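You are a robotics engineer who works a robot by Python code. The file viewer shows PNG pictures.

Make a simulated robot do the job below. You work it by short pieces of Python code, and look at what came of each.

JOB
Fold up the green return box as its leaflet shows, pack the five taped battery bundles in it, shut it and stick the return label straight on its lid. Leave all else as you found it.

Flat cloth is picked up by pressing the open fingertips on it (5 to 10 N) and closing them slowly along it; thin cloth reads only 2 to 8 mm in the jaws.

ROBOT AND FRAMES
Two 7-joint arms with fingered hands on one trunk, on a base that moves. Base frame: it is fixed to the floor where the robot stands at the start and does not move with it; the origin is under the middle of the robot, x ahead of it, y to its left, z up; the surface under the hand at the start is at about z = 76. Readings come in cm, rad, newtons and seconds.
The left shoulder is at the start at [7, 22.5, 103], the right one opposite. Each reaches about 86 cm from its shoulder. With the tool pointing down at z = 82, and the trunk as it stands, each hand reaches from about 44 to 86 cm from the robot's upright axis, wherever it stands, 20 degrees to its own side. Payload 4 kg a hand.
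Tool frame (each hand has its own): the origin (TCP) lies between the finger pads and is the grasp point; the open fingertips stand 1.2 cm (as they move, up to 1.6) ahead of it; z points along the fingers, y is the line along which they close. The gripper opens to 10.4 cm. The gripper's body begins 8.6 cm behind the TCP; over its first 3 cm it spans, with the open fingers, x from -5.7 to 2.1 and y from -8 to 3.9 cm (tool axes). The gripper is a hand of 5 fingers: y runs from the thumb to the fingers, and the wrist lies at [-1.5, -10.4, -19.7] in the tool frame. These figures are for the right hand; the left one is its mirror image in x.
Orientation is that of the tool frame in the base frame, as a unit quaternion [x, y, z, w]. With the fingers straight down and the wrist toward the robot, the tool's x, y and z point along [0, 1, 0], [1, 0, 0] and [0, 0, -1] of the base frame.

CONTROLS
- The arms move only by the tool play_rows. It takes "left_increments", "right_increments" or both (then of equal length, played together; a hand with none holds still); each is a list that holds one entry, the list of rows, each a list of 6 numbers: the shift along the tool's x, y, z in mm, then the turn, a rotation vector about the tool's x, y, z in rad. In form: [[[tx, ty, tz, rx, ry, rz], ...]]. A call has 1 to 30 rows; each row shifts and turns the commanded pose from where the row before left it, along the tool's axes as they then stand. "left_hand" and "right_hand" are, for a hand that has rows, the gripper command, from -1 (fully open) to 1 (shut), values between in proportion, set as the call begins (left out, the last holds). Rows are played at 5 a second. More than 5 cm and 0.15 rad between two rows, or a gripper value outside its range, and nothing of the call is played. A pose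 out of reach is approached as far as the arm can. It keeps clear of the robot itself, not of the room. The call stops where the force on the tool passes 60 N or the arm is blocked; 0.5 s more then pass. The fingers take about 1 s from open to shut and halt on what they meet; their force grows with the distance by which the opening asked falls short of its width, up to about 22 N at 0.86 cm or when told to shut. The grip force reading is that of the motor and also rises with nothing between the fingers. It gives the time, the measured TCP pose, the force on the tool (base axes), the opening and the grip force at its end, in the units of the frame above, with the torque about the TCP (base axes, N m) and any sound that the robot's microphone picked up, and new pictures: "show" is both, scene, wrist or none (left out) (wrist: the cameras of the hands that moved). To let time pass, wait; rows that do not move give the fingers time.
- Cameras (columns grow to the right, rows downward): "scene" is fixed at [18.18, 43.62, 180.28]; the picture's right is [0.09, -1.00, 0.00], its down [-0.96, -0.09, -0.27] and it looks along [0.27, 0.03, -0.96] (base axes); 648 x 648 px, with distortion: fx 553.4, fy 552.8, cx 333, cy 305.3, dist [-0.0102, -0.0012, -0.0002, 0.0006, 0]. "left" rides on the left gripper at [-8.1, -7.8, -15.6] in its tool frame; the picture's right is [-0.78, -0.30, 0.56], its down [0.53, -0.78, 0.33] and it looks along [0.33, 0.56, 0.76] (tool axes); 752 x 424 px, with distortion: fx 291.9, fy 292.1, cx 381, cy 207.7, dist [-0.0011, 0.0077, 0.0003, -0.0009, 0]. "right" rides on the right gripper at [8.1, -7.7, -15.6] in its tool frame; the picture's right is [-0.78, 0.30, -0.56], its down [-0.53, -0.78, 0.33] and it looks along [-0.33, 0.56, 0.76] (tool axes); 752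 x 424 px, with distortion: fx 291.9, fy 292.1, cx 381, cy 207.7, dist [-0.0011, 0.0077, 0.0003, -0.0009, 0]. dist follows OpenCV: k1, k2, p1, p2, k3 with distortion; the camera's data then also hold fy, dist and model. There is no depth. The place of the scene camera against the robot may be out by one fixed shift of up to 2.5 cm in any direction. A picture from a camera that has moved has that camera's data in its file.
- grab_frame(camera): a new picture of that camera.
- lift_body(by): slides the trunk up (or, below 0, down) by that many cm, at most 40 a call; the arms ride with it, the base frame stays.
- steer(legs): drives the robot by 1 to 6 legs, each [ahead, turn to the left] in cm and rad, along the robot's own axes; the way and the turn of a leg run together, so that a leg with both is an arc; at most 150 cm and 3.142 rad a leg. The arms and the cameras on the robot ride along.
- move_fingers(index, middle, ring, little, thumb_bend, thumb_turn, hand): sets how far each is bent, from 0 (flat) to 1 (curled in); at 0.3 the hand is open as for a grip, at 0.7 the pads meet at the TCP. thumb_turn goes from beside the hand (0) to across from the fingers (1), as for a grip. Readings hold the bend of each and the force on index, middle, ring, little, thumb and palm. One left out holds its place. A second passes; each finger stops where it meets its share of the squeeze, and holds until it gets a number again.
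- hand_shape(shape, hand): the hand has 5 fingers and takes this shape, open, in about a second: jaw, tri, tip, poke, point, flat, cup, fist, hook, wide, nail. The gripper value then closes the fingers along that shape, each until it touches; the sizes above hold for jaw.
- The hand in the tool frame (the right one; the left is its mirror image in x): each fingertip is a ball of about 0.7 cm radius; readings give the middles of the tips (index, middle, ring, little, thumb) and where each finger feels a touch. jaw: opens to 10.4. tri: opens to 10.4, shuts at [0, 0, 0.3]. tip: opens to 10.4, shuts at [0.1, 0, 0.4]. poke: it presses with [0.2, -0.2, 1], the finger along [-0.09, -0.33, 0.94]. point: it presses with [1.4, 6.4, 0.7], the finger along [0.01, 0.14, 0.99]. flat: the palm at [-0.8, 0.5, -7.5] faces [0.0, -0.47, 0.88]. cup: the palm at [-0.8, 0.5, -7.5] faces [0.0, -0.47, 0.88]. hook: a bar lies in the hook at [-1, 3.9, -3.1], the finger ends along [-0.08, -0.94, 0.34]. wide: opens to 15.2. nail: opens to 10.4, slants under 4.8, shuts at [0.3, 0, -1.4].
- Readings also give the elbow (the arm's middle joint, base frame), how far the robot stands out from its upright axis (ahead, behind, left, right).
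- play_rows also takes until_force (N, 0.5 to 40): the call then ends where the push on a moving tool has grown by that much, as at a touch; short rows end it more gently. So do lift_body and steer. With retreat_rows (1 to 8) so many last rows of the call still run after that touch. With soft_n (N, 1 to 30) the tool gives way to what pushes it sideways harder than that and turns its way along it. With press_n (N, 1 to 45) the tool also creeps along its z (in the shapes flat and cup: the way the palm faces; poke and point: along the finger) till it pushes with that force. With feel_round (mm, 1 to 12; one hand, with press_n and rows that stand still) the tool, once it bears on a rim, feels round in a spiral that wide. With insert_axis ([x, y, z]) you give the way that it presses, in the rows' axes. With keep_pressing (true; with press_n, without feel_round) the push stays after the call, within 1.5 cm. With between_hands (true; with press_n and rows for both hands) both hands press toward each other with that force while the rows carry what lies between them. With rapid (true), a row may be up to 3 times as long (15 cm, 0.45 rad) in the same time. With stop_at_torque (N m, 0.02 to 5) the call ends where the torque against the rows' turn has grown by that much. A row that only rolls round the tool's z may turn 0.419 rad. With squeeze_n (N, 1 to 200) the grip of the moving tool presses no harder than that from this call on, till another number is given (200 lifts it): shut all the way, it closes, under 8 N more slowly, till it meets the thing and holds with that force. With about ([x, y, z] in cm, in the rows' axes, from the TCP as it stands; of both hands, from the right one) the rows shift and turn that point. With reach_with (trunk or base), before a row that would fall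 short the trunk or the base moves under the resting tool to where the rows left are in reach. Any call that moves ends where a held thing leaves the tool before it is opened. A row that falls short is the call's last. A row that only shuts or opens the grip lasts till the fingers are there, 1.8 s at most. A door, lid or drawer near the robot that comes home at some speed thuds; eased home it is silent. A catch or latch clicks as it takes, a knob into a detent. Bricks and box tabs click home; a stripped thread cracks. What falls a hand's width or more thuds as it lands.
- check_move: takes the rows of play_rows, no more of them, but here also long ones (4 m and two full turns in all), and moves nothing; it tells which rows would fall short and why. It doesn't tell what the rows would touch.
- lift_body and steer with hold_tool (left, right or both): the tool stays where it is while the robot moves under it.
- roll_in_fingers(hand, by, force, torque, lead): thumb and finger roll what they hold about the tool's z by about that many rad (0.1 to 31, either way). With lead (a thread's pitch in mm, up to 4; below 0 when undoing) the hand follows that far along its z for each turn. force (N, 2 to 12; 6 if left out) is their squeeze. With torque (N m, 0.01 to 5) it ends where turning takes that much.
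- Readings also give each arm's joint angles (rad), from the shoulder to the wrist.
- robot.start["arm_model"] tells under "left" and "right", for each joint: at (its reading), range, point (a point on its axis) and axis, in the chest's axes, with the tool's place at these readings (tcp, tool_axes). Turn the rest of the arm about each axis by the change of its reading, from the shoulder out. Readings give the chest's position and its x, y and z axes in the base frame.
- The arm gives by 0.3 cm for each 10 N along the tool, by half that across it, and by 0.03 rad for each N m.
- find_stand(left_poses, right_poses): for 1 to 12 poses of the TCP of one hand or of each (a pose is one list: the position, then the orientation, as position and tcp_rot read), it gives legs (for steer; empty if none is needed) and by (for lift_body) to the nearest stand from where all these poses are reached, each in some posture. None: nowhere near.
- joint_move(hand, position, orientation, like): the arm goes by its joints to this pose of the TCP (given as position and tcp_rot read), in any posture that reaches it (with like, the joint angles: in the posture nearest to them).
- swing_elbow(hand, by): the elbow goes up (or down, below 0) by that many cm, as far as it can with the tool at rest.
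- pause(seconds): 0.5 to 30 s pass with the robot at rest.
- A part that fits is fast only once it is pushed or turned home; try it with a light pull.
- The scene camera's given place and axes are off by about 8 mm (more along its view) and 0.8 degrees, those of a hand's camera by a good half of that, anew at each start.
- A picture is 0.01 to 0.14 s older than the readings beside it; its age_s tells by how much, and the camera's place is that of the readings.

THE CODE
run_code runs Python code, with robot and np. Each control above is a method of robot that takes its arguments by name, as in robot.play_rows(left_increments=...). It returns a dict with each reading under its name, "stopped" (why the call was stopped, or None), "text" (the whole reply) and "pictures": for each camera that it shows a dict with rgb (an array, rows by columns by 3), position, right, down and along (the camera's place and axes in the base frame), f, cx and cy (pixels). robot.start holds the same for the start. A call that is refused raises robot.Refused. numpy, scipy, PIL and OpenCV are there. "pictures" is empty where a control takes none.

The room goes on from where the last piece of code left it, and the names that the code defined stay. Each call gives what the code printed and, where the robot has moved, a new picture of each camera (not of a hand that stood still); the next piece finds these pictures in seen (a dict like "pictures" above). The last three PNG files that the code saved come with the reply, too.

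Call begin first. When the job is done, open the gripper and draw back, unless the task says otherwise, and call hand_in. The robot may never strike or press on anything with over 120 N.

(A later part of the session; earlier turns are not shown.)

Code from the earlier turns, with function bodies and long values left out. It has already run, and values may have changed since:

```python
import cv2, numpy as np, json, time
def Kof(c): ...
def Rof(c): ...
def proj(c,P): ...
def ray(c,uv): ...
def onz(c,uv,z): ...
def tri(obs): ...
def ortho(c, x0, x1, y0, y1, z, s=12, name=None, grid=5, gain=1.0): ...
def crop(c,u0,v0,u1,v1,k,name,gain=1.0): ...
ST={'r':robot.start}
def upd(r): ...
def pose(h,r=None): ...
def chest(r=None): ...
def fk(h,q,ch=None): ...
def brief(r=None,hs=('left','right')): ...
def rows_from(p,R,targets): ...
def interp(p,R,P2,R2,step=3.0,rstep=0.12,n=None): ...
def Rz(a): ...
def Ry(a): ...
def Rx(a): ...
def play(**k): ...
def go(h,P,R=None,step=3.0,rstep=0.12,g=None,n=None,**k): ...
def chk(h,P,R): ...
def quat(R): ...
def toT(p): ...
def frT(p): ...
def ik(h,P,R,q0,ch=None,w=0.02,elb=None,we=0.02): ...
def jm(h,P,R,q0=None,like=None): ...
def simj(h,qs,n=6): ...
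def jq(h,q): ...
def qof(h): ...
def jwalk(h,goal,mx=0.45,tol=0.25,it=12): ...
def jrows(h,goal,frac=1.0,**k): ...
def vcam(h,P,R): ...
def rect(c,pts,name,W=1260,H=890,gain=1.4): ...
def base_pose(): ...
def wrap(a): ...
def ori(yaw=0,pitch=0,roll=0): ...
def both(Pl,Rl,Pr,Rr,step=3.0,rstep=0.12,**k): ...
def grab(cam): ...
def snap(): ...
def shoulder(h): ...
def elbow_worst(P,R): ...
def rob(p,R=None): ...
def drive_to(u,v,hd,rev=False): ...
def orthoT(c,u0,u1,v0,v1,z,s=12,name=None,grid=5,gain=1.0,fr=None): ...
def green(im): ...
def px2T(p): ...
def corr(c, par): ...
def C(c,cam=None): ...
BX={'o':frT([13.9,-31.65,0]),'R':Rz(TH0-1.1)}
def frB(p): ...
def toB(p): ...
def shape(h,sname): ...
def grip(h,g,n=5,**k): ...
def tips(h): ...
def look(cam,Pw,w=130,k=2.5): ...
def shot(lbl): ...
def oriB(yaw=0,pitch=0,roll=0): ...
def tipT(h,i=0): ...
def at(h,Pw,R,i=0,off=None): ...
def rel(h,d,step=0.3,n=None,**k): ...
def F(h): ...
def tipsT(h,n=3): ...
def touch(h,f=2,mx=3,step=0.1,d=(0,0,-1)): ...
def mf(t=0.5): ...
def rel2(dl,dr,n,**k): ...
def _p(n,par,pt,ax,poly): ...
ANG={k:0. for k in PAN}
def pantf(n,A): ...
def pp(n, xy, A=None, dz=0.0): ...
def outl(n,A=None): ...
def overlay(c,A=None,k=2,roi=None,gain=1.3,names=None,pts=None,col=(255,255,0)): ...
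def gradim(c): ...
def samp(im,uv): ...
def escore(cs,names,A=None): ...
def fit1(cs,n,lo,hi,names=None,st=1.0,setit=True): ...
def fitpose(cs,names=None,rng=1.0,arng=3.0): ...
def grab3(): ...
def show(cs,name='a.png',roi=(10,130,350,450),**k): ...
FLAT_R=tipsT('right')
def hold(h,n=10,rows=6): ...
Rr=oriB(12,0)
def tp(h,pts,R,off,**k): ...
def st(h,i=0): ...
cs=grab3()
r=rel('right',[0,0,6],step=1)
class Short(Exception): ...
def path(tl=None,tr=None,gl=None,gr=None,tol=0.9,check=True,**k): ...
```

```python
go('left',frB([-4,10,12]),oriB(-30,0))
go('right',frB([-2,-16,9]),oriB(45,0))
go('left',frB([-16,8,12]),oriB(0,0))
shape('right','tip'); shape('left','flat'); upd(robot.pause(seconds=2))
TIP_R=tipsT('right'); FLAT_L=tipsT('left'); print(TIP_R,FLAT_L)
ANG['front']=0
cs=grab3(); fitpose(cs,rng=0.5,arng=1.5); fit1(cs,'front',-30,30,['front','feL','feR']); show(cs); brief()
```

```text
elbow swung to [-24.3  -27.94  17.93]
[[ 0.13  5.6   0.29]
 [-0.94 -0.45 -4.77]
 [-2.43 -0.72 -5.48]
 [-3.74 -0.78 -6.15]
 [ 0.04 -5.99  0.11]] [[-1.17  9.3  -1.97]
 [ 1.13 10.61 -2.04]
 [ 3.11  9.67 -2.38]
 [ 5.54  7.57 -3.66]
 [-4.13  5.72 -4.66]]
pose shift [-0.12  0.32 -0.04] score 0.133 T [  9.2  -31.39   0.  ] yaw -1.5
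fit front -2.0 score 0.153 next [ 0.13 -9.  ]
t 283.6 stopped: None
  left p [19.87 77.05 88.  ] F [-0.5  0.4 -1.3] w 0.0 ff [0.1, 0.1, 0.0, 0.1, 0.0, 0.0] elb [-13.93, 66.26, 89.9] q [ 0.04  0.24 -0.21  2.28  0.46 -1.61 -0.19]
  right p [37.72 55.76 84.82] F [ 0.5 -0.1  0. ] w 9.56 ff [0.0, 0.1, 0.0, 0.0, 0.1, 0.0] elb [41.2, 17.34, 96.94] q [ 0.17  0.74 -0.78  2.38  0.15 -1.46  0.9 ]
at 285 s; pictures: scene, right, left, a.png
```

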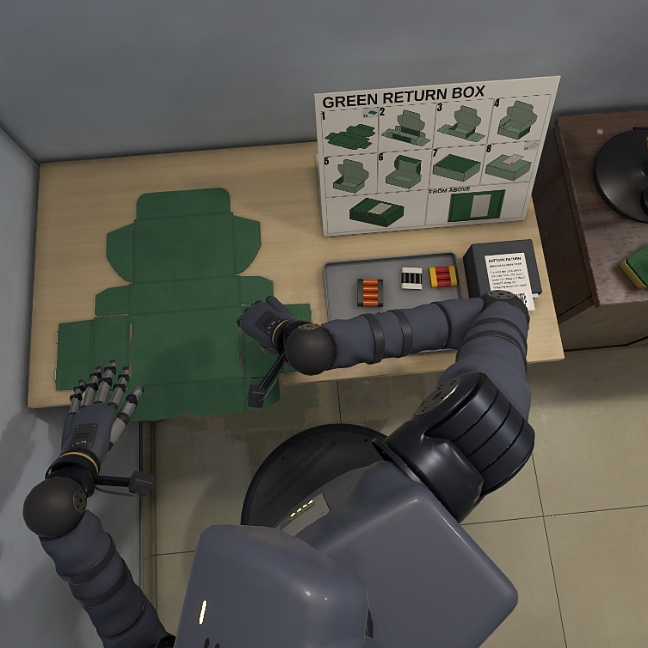

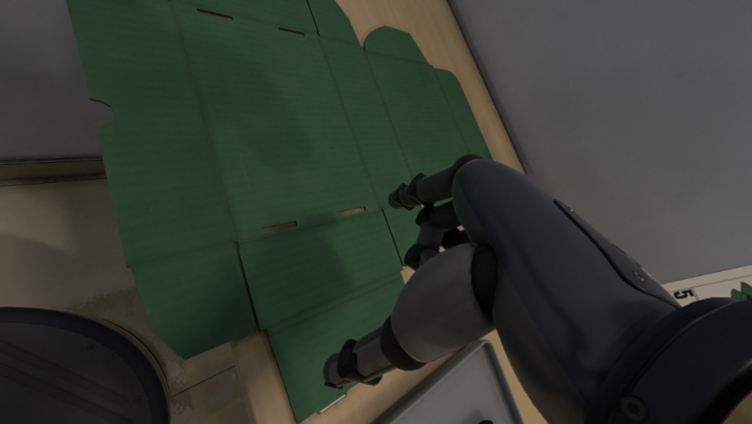

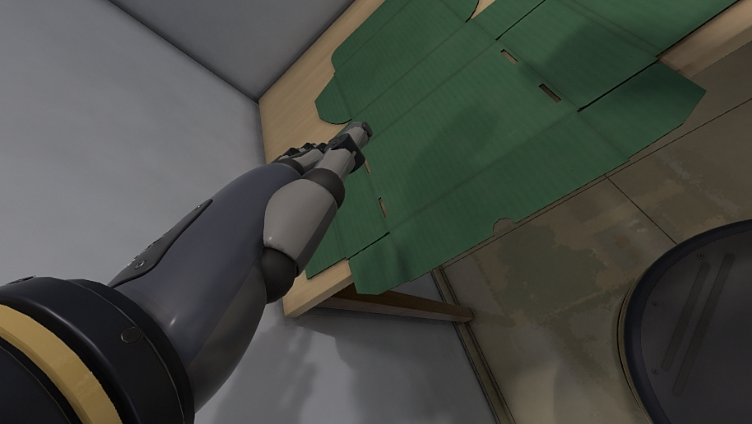

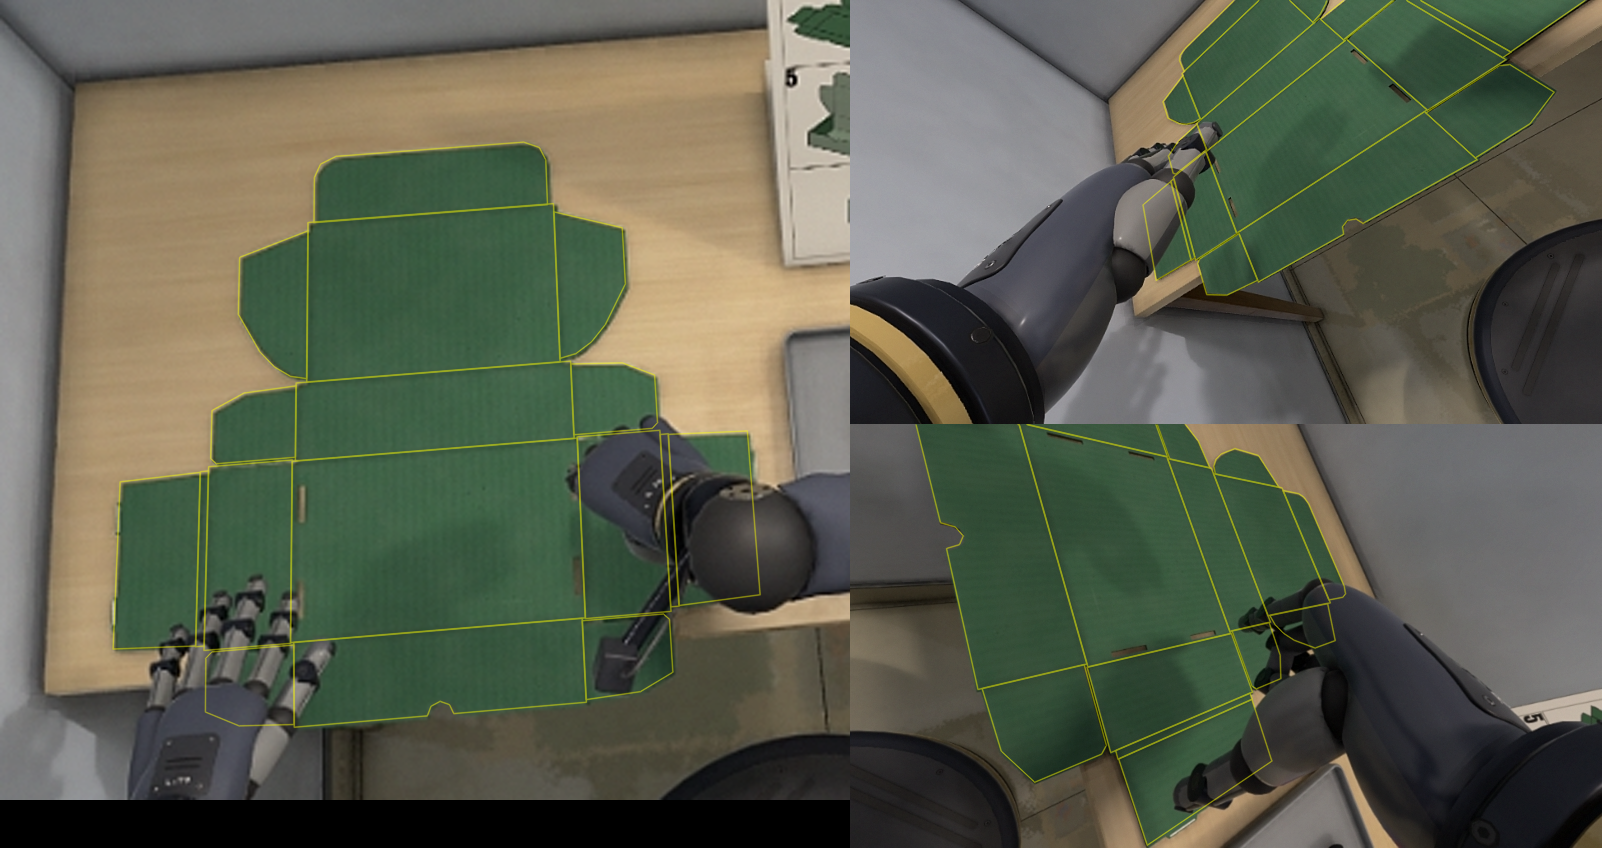

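```python
def tp(h,pts,R,off,uf=8,**k):
    p,A=pose(h); T=[]; last=(p,A)
    Rs=R if isinstance(R,list) else [R]*len(pts)
    st_=k.pop('step',1.0); rs=k.pop('rstep',0.1)
    for q,Rq in zip(pts,Rs):
        nx=at(h,frB(q),Rq,off=off); T+=interp(*last,*nx,step=st_,rstep=rs); last=nx
    if uf: k['until_force']=uf
    r=path(tl=T,**k) if h=='left' else path(tr=T,**k)
    if r['stopped']: raise Short('force stop at %s'%toB(pose(h)[0]+pose(h)[1]@np.array(off)))
    return r
Rl=oriB(-8,10)
tp('left',[(-17,4.5,8)],Rl,FLAT_L[1],step=2,uf=None); st('left',1)
go('right',frB([1,0,5]),oriB(75,0)); go('right',frB([1,0,1.8]),oriB(75,0)); print(touch('right',3)); hold('right',10)
tp('left',[(-17,4.5,-4.2),(-10.8,4.5,-4.2)],Rl,FLAT_L[1],step=2,uf=4); st('left',1); brief()
```

```text
left tip [-17.01   4.6    7.99] F [-0.61 -0.61 -0.7 ] ff [0.1, 0.0, 0.0, 0.0, 0.1, 0.1] 
True
hold right None [ 0.2 -0.7  9.7] [4.5, 0.0, 0.1, 0.0, 5.9, 0.1]
left tip [-10.84   4.6   -4.24] F [ 0.48 -0.18  0.8 ] ff [0.0, 0.0, 0.0, 0.1, 0.1, 0.1] 
t 308.6 stopped: None
  left p [15.33 73.47 67.94] F [ 0.5 -0.1  0.8] w 0.0 ff [0.0, 0.0, 0.0, 0.1, 0.1, 0.1] elb [-23.84, 58.06, 91.66] q [-0.36  0.29 -0.18  1.85  0.76 -0.78 -0.8 ]
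  right p [37.84 72.76 77.14] F [1.2 1.4 9.5] w 8.52 ff [6.0, 0.0, 0.0, 0.0, 4.0, 0.0] elb [42.03, 31.24, 95.89] q [ 0.52  0.42 -0.96  1.68  0.48 -1.02  0.29]
at 309 s; pictures: scene, right, left
```

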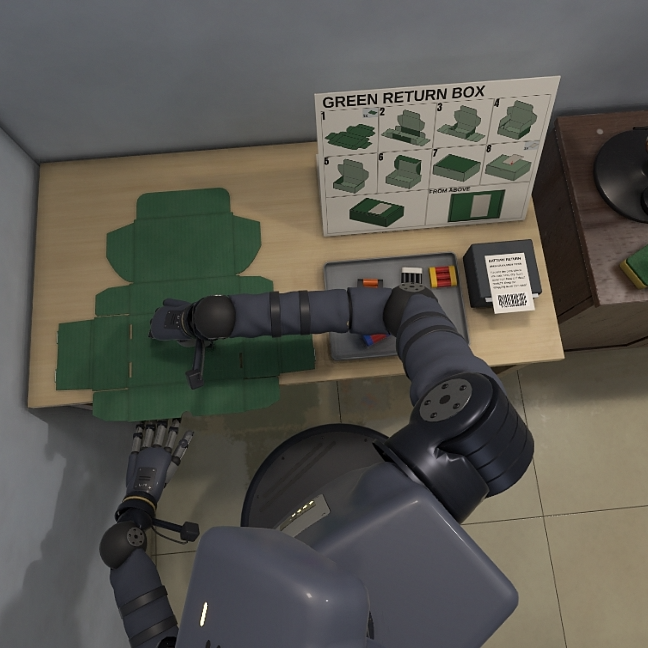

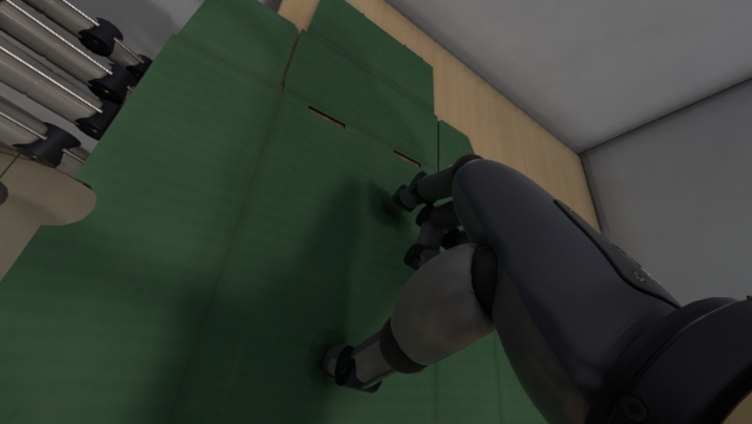

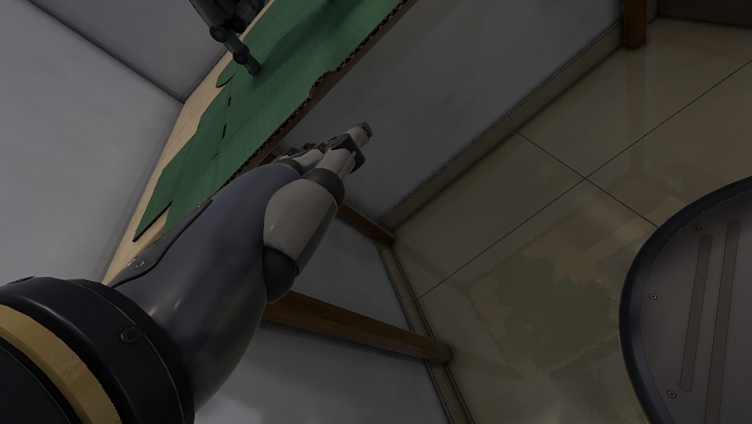

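```python
for q in [(-10.8,4.5,-2.5),(-10.8,4.5,-1),(-10.9,4.5,0.5),(-11,4.5,2),(-10.5,4.5,3.2)]:
    r=tp('left',[q],Rl,FLAT_L[1],step=0.4,uf=8); st('left',1)
cs=grab3(); fit1(cs,'front',20,70,['front','feL','feR']); show(cs)
```

```text
left tip [-10.9    4.41  -2.86] F [-1.45  1.66 -1.6 ] ff [0.0, 2.8, 0.0, 0.1, 0.0, 0.1] 
left tip [-10.68   4.45  -1.04] F [-1.31 -0.59 -2.9 ] ff [0.0, 0.0, 3.0, 0.0, 0.0, 0.0] 
left tip [-10.9    4.29  -0.04] F [-2.14  0.56 -3.3 ] ff [0.0, 3.9, 0.0, 0.0, 0.0, 0.1] 
left tip [-11.     4.64   1.77] F [-1.69 -0.43 -4.5 ] ff [0.1, 4.3, 0.1, 0.0, 0.1, 0.0] 
left tip [-10.92   4.6    2.92] F [-2.53  1.84 -4.9 ] ff [0.1, 4.5, 0.8, 0.0, 0.1, 0.0] 
fit front 44.0 score 0.103 next [ 0.09 34.  ]
at 324 s; pictures: scene, right, left, a.png
```

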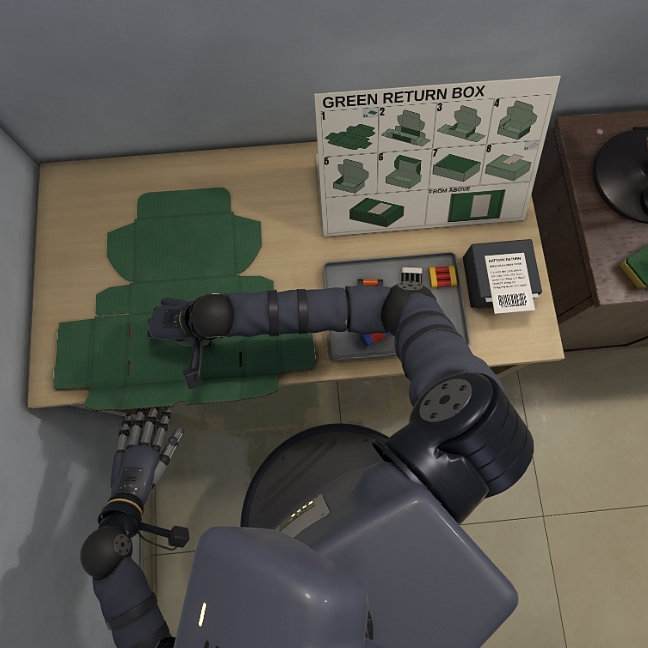

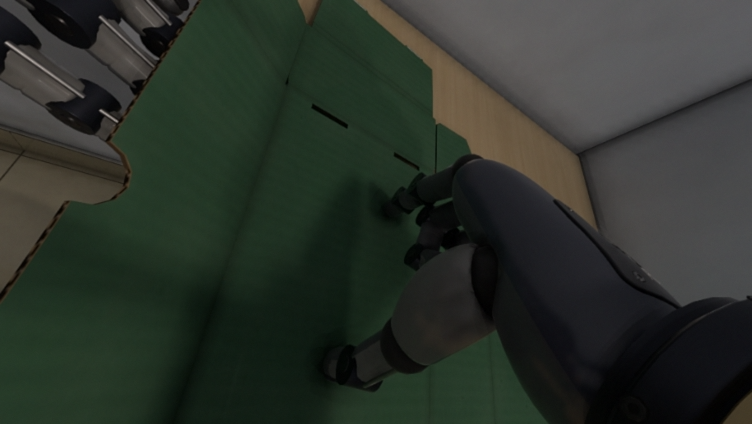

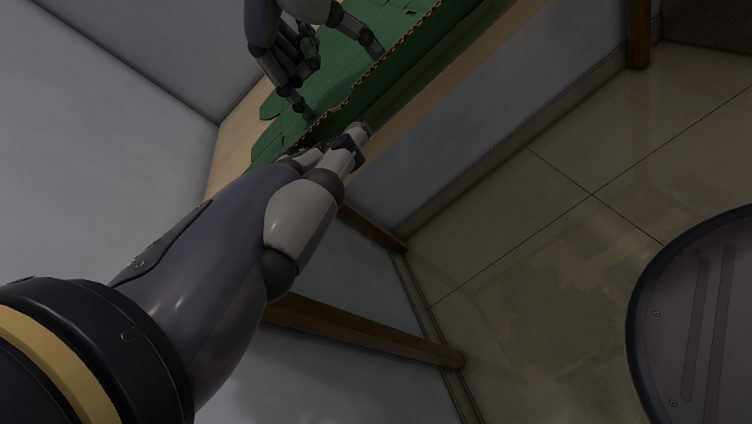

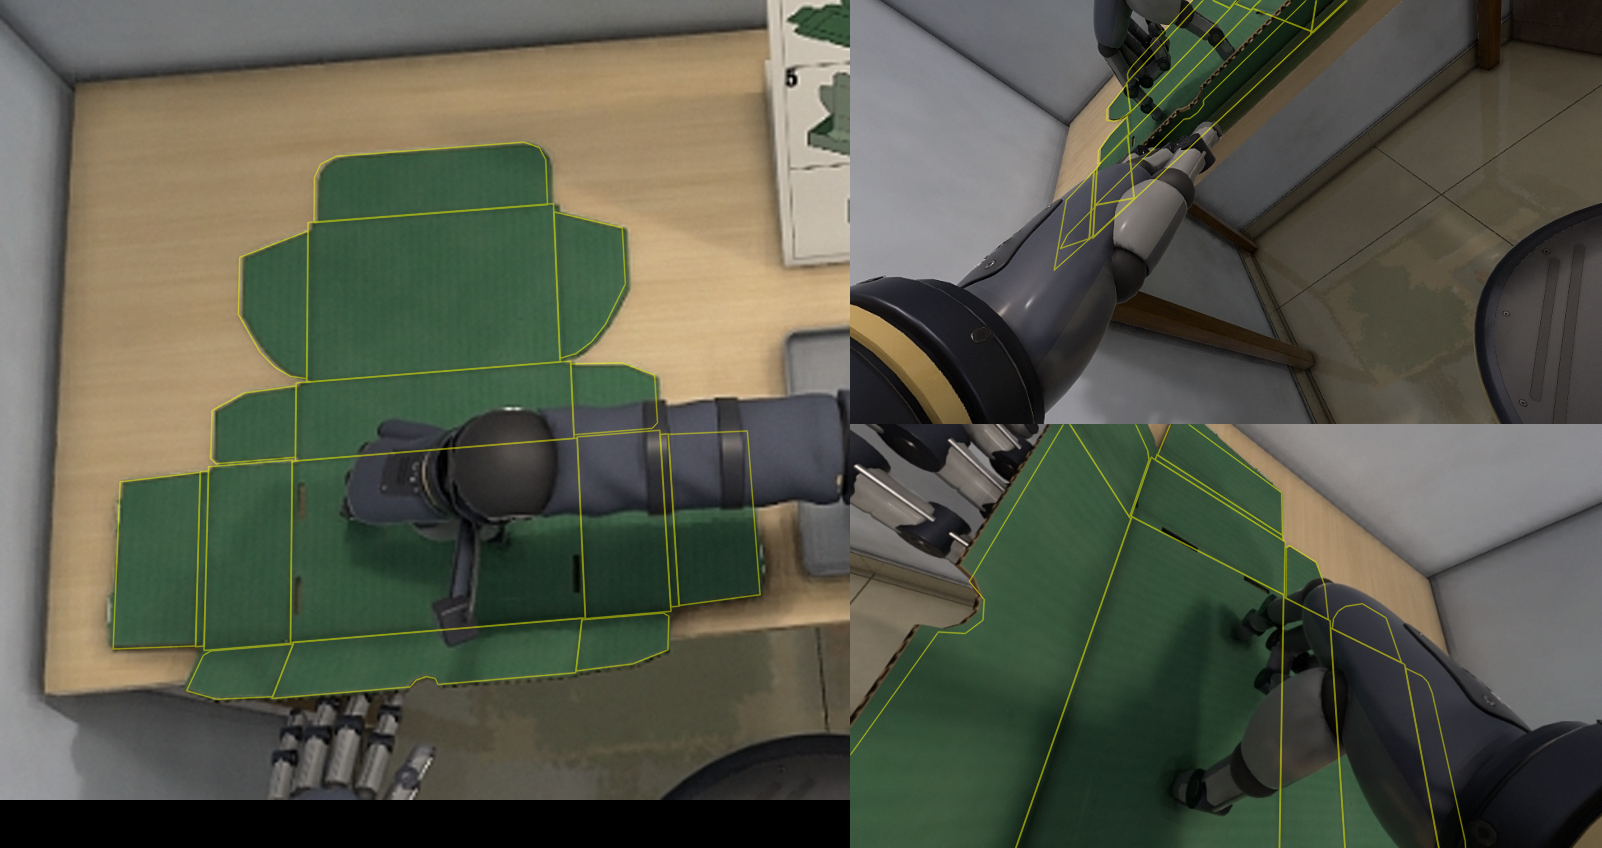

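```python
hold('right',18); print(toB(tips('right')[[0,4]]))
def arcpt(n,xy,a,d=0.8,A=None):
    A=dict(A or ANG); A[n]=a; return pp(n,xy,A,dz=-d)
for a in (55,70,85,100):
    r=tp('left',[arcpt('front',(-12.2,4.5),a-7),arcpt('front',(-12.2,4.5),a)],Rl,FLAT_L[1],step=0.4,uf=8); st('left',1)
cs=grab3(); fit1(cs,'front',70,120,['front','feL','feR']); show(cs)
r=tp('left',[arcpt('front',(-12.2,4.5),a) for a in (85,70,50,30)],Rl,FLAT_L[1],step=0.8,uf=None); st('left',1)
cs=grab3(); fit1(cs,'front',20,100,['front','feL','feR']); show(cs,'b.png')
```

```text
hold right None [ 1.8 -2.9 15.8] [9.7, 0.1, 0.0, 0.0, 6.6, 0.0]
[[ 2.37  5.43  1.02]
 [-0.49 -4.95  1.34]]
left tip [-10.88   4.34   3.89] F [-0.76  0.33 -6.2 ] ff [0.0, 7.9, 0.1, 0.1, 0.0, 0.0] 
left tip [-9.5   4.37  5.05] F [-4.47 -0.68 -3.2 ] ff [0.1, 4.5, 0.0, 0.0, 0.0, 0.0] 
left tip [-8.25  4.5   5.44] F [-4.34 -0.5  -1.8 ] ff [0.0, 4.6, 0.0, 0.1, 0.1, 0.1] 
left tip [-7.13  4.5   5.44] F [-4.11 -0.94 -1.3 ] ff [0.1, 5.2, 0.1, 0.0, 0.0, 0.1] 
fit front 102.0 score 0.167 next [ 0.16 85.  ]
left tip [-11.7    4.31   1.65] F [-0.21 -0.07  1.5 ] ff [0.1, 0.1, 0.1, 0.0, 0.0, 0.0] 
fit front 72.0 score 0.142 next [ 0.13 80.  ]
at 342 s; pictures: scene, right, left, a.png, b.png
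```

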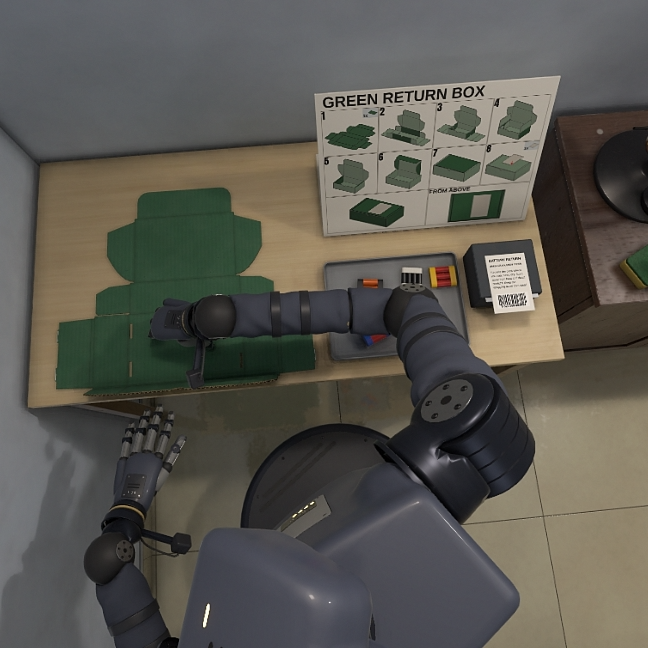

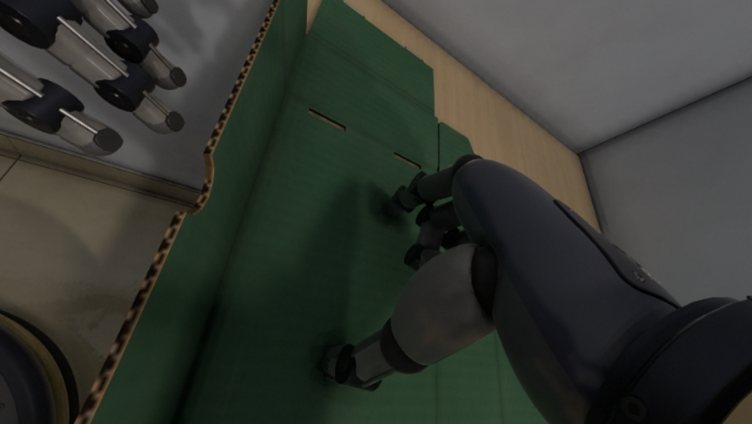

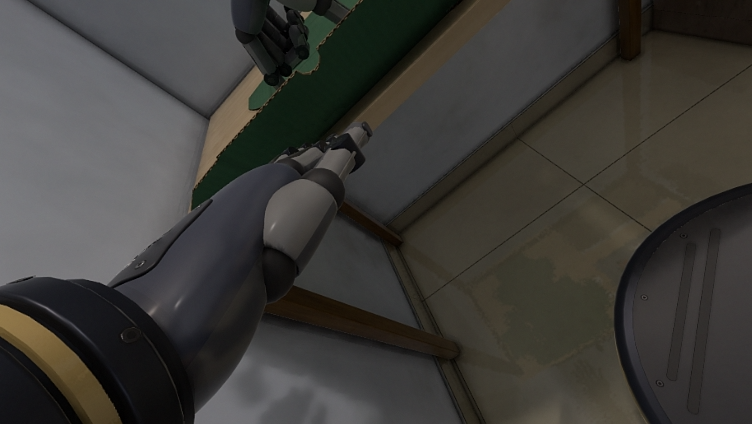

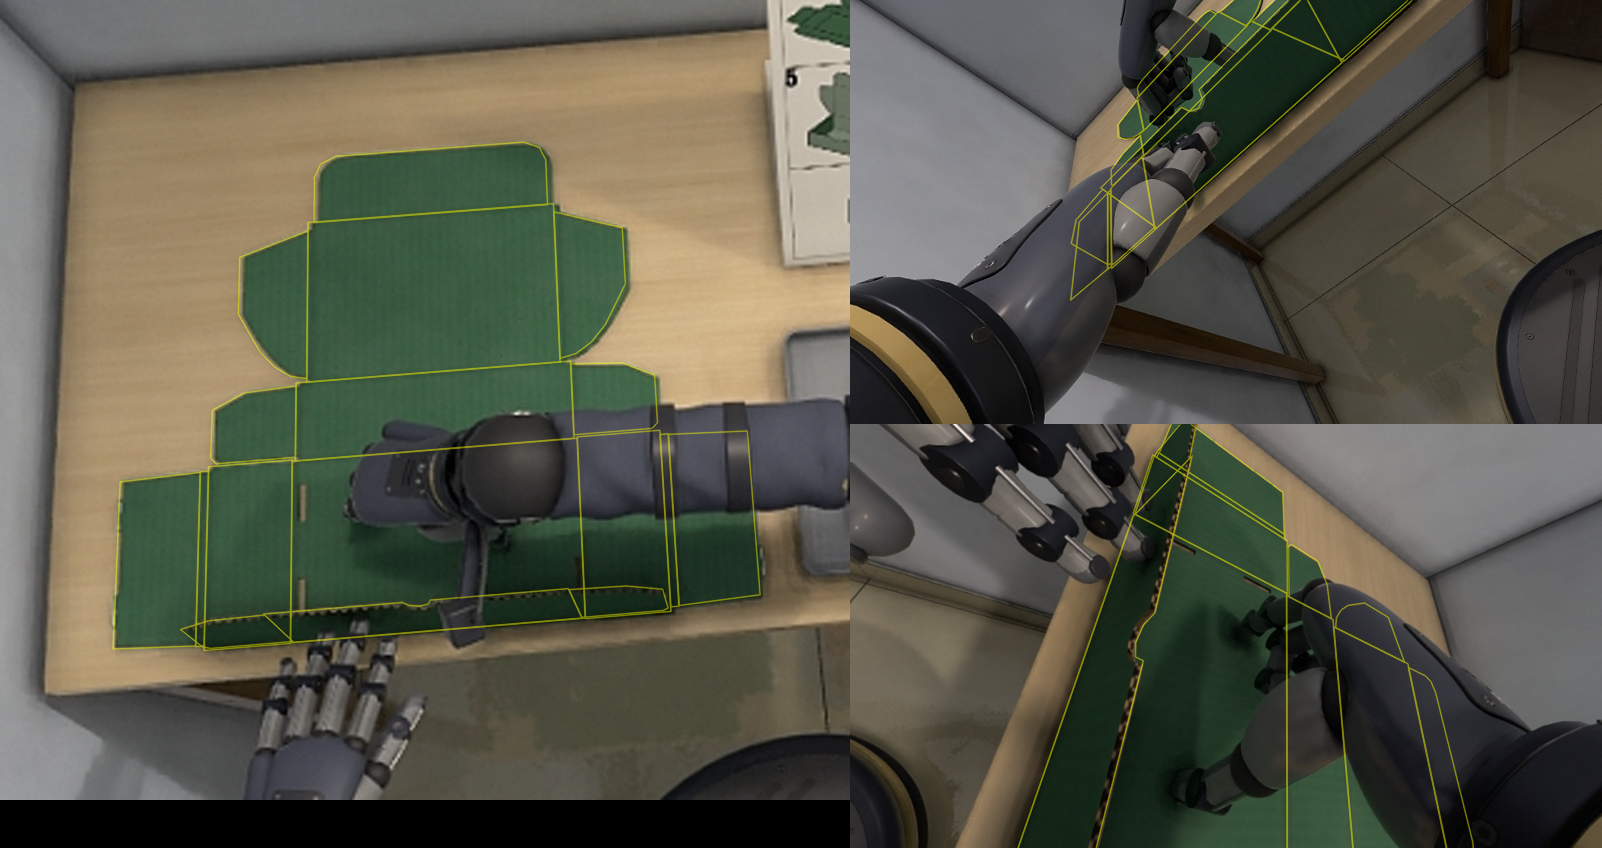

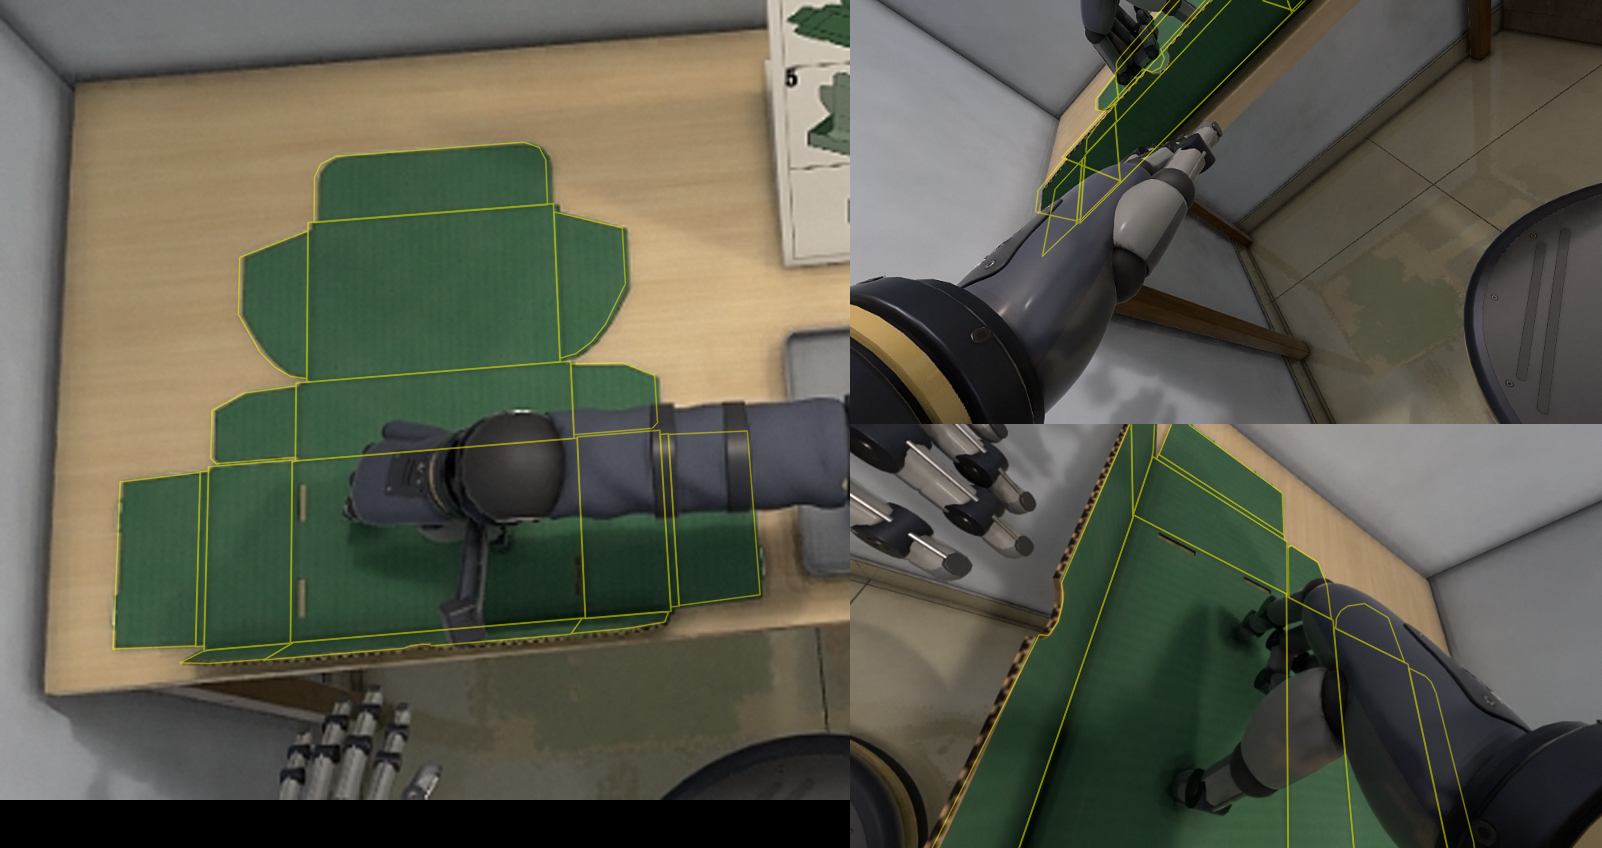

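```python
r=tp('left',[arcpt('front',(-12.2,4.5),a) for a in (50,62)],Rl,FLAT_L[1],step=1,uf=None)
r=tp('left',[arcpt('front',(-12.2,4.5),a) for a in (70,80,90,100,110,119)],Rl,FLAT_L[1],step=0.4,uf=9); st('left',1)
cs=grab3(); fit1(cs,'front',105,135,['front','feL','feR'])
r=tp('left',[arcpt('front',(-12.2,4.5),a) for a in (105,90,75,60)],Rl,FLAT_L[1],step=0.8,uf=None); st('left',1)
cs=grab3(); fit1(cs,'front',70,110,['front','feL','feR'])
upd(robot.pause(seconds=10))
cs=grab3(); fit1(cs,'front',70,110,['front','feL','feR']); show(cs)
```

```text
left tip [-5.63  4.5   4.91] F [-3.57  1.1   0.8 ] ff [0.1, 5.0, 0.0, 0.0, 0.1, 0.0] 
fit front 119.0 score 0.172 next [  0.14 112.  ]
left tip [-10.21   4.38   3.99] F [-0.21 -0.07  0.8 ] ff [0.0, 0.1, 0.0, 0.1, 0.0, 0.0] 
fit front 89.0 score 0.141 next [ 0.09 80.  ]
fit front 87.0 score 0.135 next [ 0.09 80.  ]
at 370 s; pictures: scene, left, a.png
```

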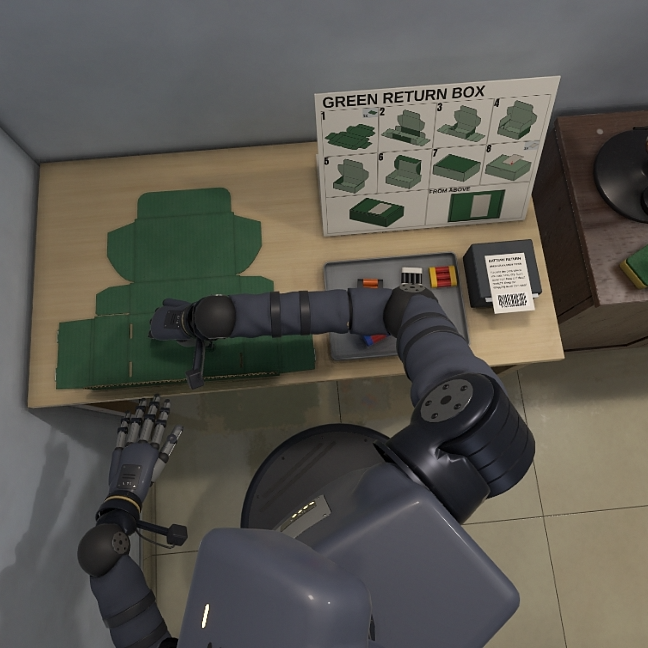

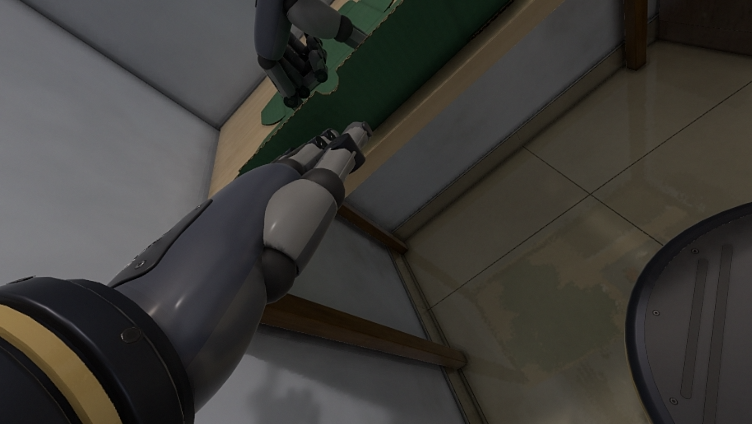

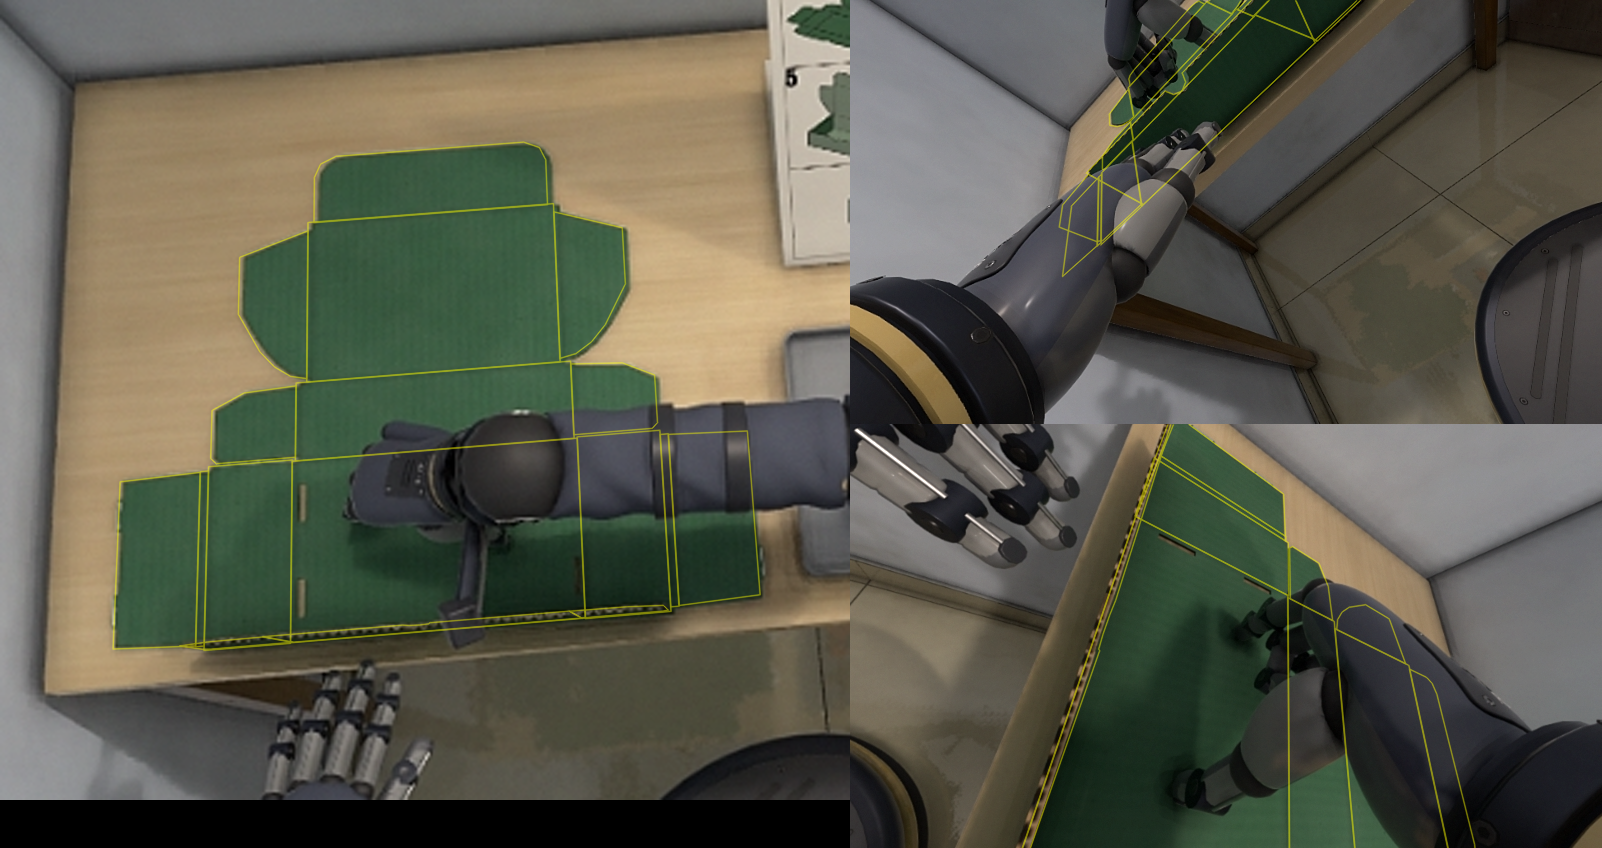

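```python
r=tp('left',[arcpt('front',(-12.2,4.5),a) for a in (80,90,100,110,118,125)],Rl,FLAT_L[1],step=0.5,uf=9); st('left',1)
upd(robot.pause(seconds=2))
r=tp('left',[arcpt('front',(-12.2,4.5),a) for a in (105,90,75)]+[(-12,4.5,8),(-12,6,14)],Rl,FLAT_L[1],step=1,uf=None)
cs=grab3(); fit1(cs,'front',70,110,['front','feL','feR'])
rel('right',[0,0,10],step=1.5)
go('right',frB([14,-17,10]),oriB(56,0))
shape('left','tip'); shape('right','nail'); grip('right',0.5,10)
NAIL_R=tipsT('right'); print(NAIL_R[[0,4]])
go('left',frB([-2,4,13]),oriB(-40,0)); go('left',frB([2,1,10]),oriB(-70,0))
cs=grab3(); fitpose(cs,rng=0.5,arng=1.5); fit1(cs,'front',70,110,['front','feL','feR']); show(cs); brief()
```

```text
left tip [-5.07  4.59  4.69] F [-4.21  0.29 -0.3 ] ff [0.0, 5.5, 0.0, 0.0, 0.0, 0.0] 
fit front 97.0 score 0.206 next [ 0.19 85.  ]
[[ 0.2   2.   -1.46]
 [ 0.25 -2.11 -1.44]]
pose shift [ 0.03 -0.03 -0.35] score 0.131 T [  9.23 -31.42   0.  ] yaw -1.8
fit front 95.0 score 0.170 next [ 0.16 86.  ]
t 406.5 stopped: None
  left p [38.65 73.54 86.04] F [-0.2  0.1 -0.4] w 10.22 ff [0.1, 0.0, 0.1, 0.0, 0.1, 0.0] elb [4.31, 78.38, 100.28] q [ 0.81  0.12 -0.78  1.25  1.21 -1.52 -1.12]
  right p [53.34 57.62 86.15] F [-0.9 -0.1 -0.4] w 2.69 ff [0.1, 0.0, 0.0, 0.0, 0.1, 0.0] elb [47.12, 16.54, 103.56] q [ 0.4   0.93 -0.63  1.99  0.73 -1.09  0.43]
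at 406 s; pictures: scene, right, left, a.png
```

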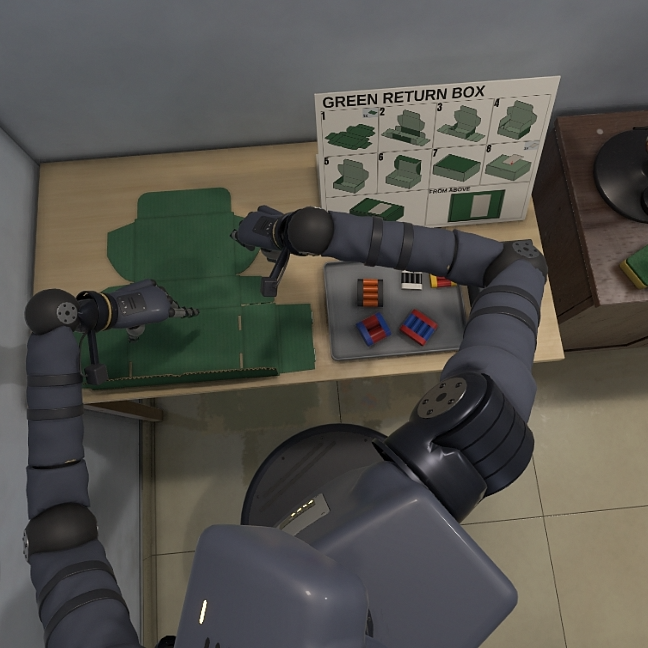

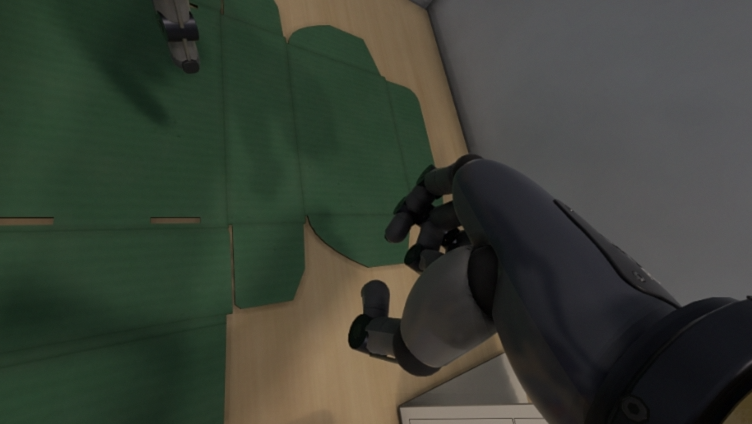

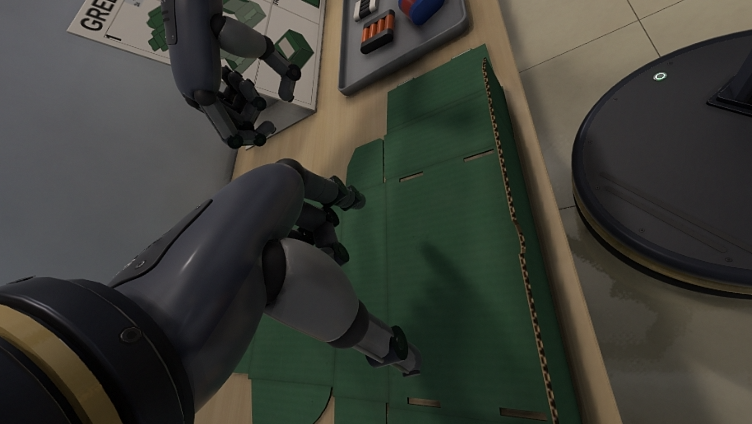

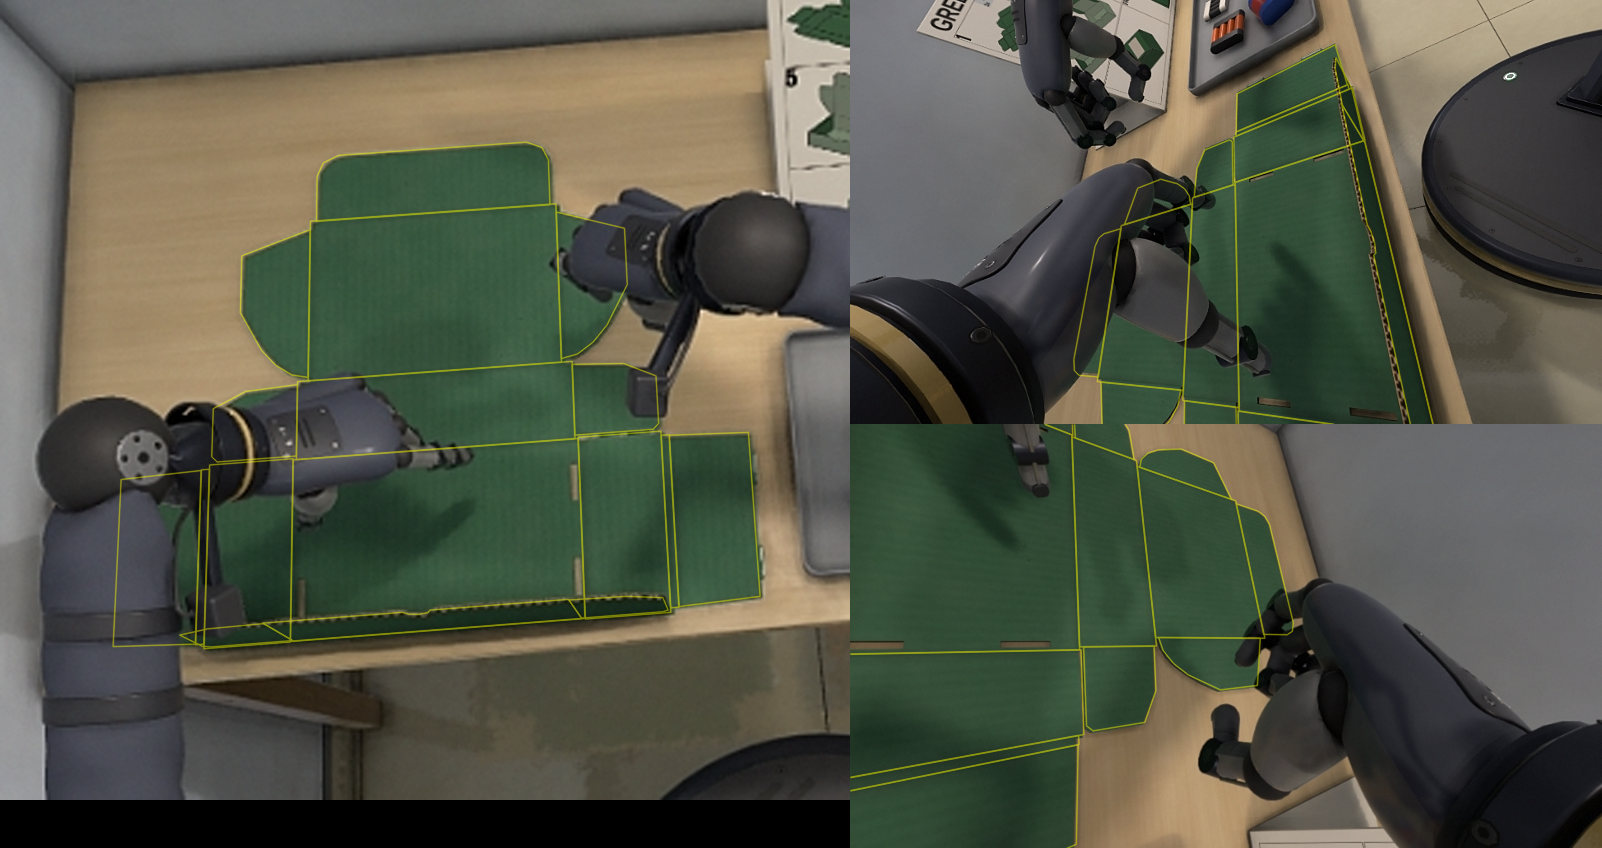

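```python
ex=BX['R'][:,0]; ey=BX['R'][:,1]
go('left',frB([0.5,0,5]),oriB(-75,0)); go('left',frB([0.5,0,1.8]),oriB(-75,0)); print(touch('left',3)); hold('left',12)
Rr=oriB(62,6); dn=Rz(62)[:,0]
E=np.array([18.3,-14.9,0])
tp('right',[E-1.6*dn+[0,0,4],E-1.6*dn+[0,0,1.5]],Rr,NAIL_R[4],step=2,uf=None)
print(touch('right',2)); rel('right',[0,0,-0.1]); mf()
r=ST['r']; print(r['right_touch'],np.array(r['right_fingertips'])[[0,4]],toB(tips('right')[[0,4]]),r['right_finger forces'])
for i in range(6):
    r=rel('right',BX['R']@dn*0.4,step=0.2); print(toB(tips('right')[4]),F('right')@BX['R'],r['right_finger forces'],r.get('right_touch'))
```

```text
True
hold left None [-1.2  2.2 12.1] [5.4, 0.2, 0.1, 0.0, 6.2, 0.1]
True
[None, None, None, None, [-0.06, -2.28, -0.71]] [[ 0.2   2.   -1.46]
 [ 0.28 -2.13 -1.47]] [[ 19.78 -12.65   1.21]
 [ 17.79 -16.24   0.79]] [0.0, 0.0, 0.1, 0.1, 1.2, 0.0]
[ 17.9  -15.93   0.86] [-1.66 -0.24  1.  ] [0.0, 0.0, 0.0, 0.0, 2.2, 0.0] [None, None, None, None, [-0.1, -2.34, -0.76]]
[ 18.14 -15.69   0.71] [-1.   -3.08  3.  ] [0.1, 0.0, 0.1, 0.0, 5.0, 0.0] [None, None, None, None, [-0.12, -2.12, -0.77]]
[ 18.24 -15.26   0.87] [-0.87 -2.29  1.5 ] [0.0, 0.0, 0.1, 0.0, 4.0, 0.1] [None, None, None, None, [-0.13, -1.94, -0.71]]
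[ 18.51 -15.06   0.9 ] [-2.55 -2.63  3.5 ] [0.1, 0.0, 0.0, 0.1, 6.0, 0.1] [None, None, None, None, [-0.23, -2.04, -0.74]]
[ 18.87 -14.61   0.79] [-0.83 -3.31  2.2 ] [0.0, 0.0, 0.1, 0.1, 4.6, 0.0] [None, None, None, None, [-0.17, -1.74, -0.71]]
[ 18.93 -14.35   0.78] [-1.7  -3.68  1.9 ] [0.1, 0.1, 0.1, 0.1, 3.9, 0.0] [None, None, None, None, [-0.08, -1.8, -0.73]]
at 427 s; pictures: scene, right, left
```

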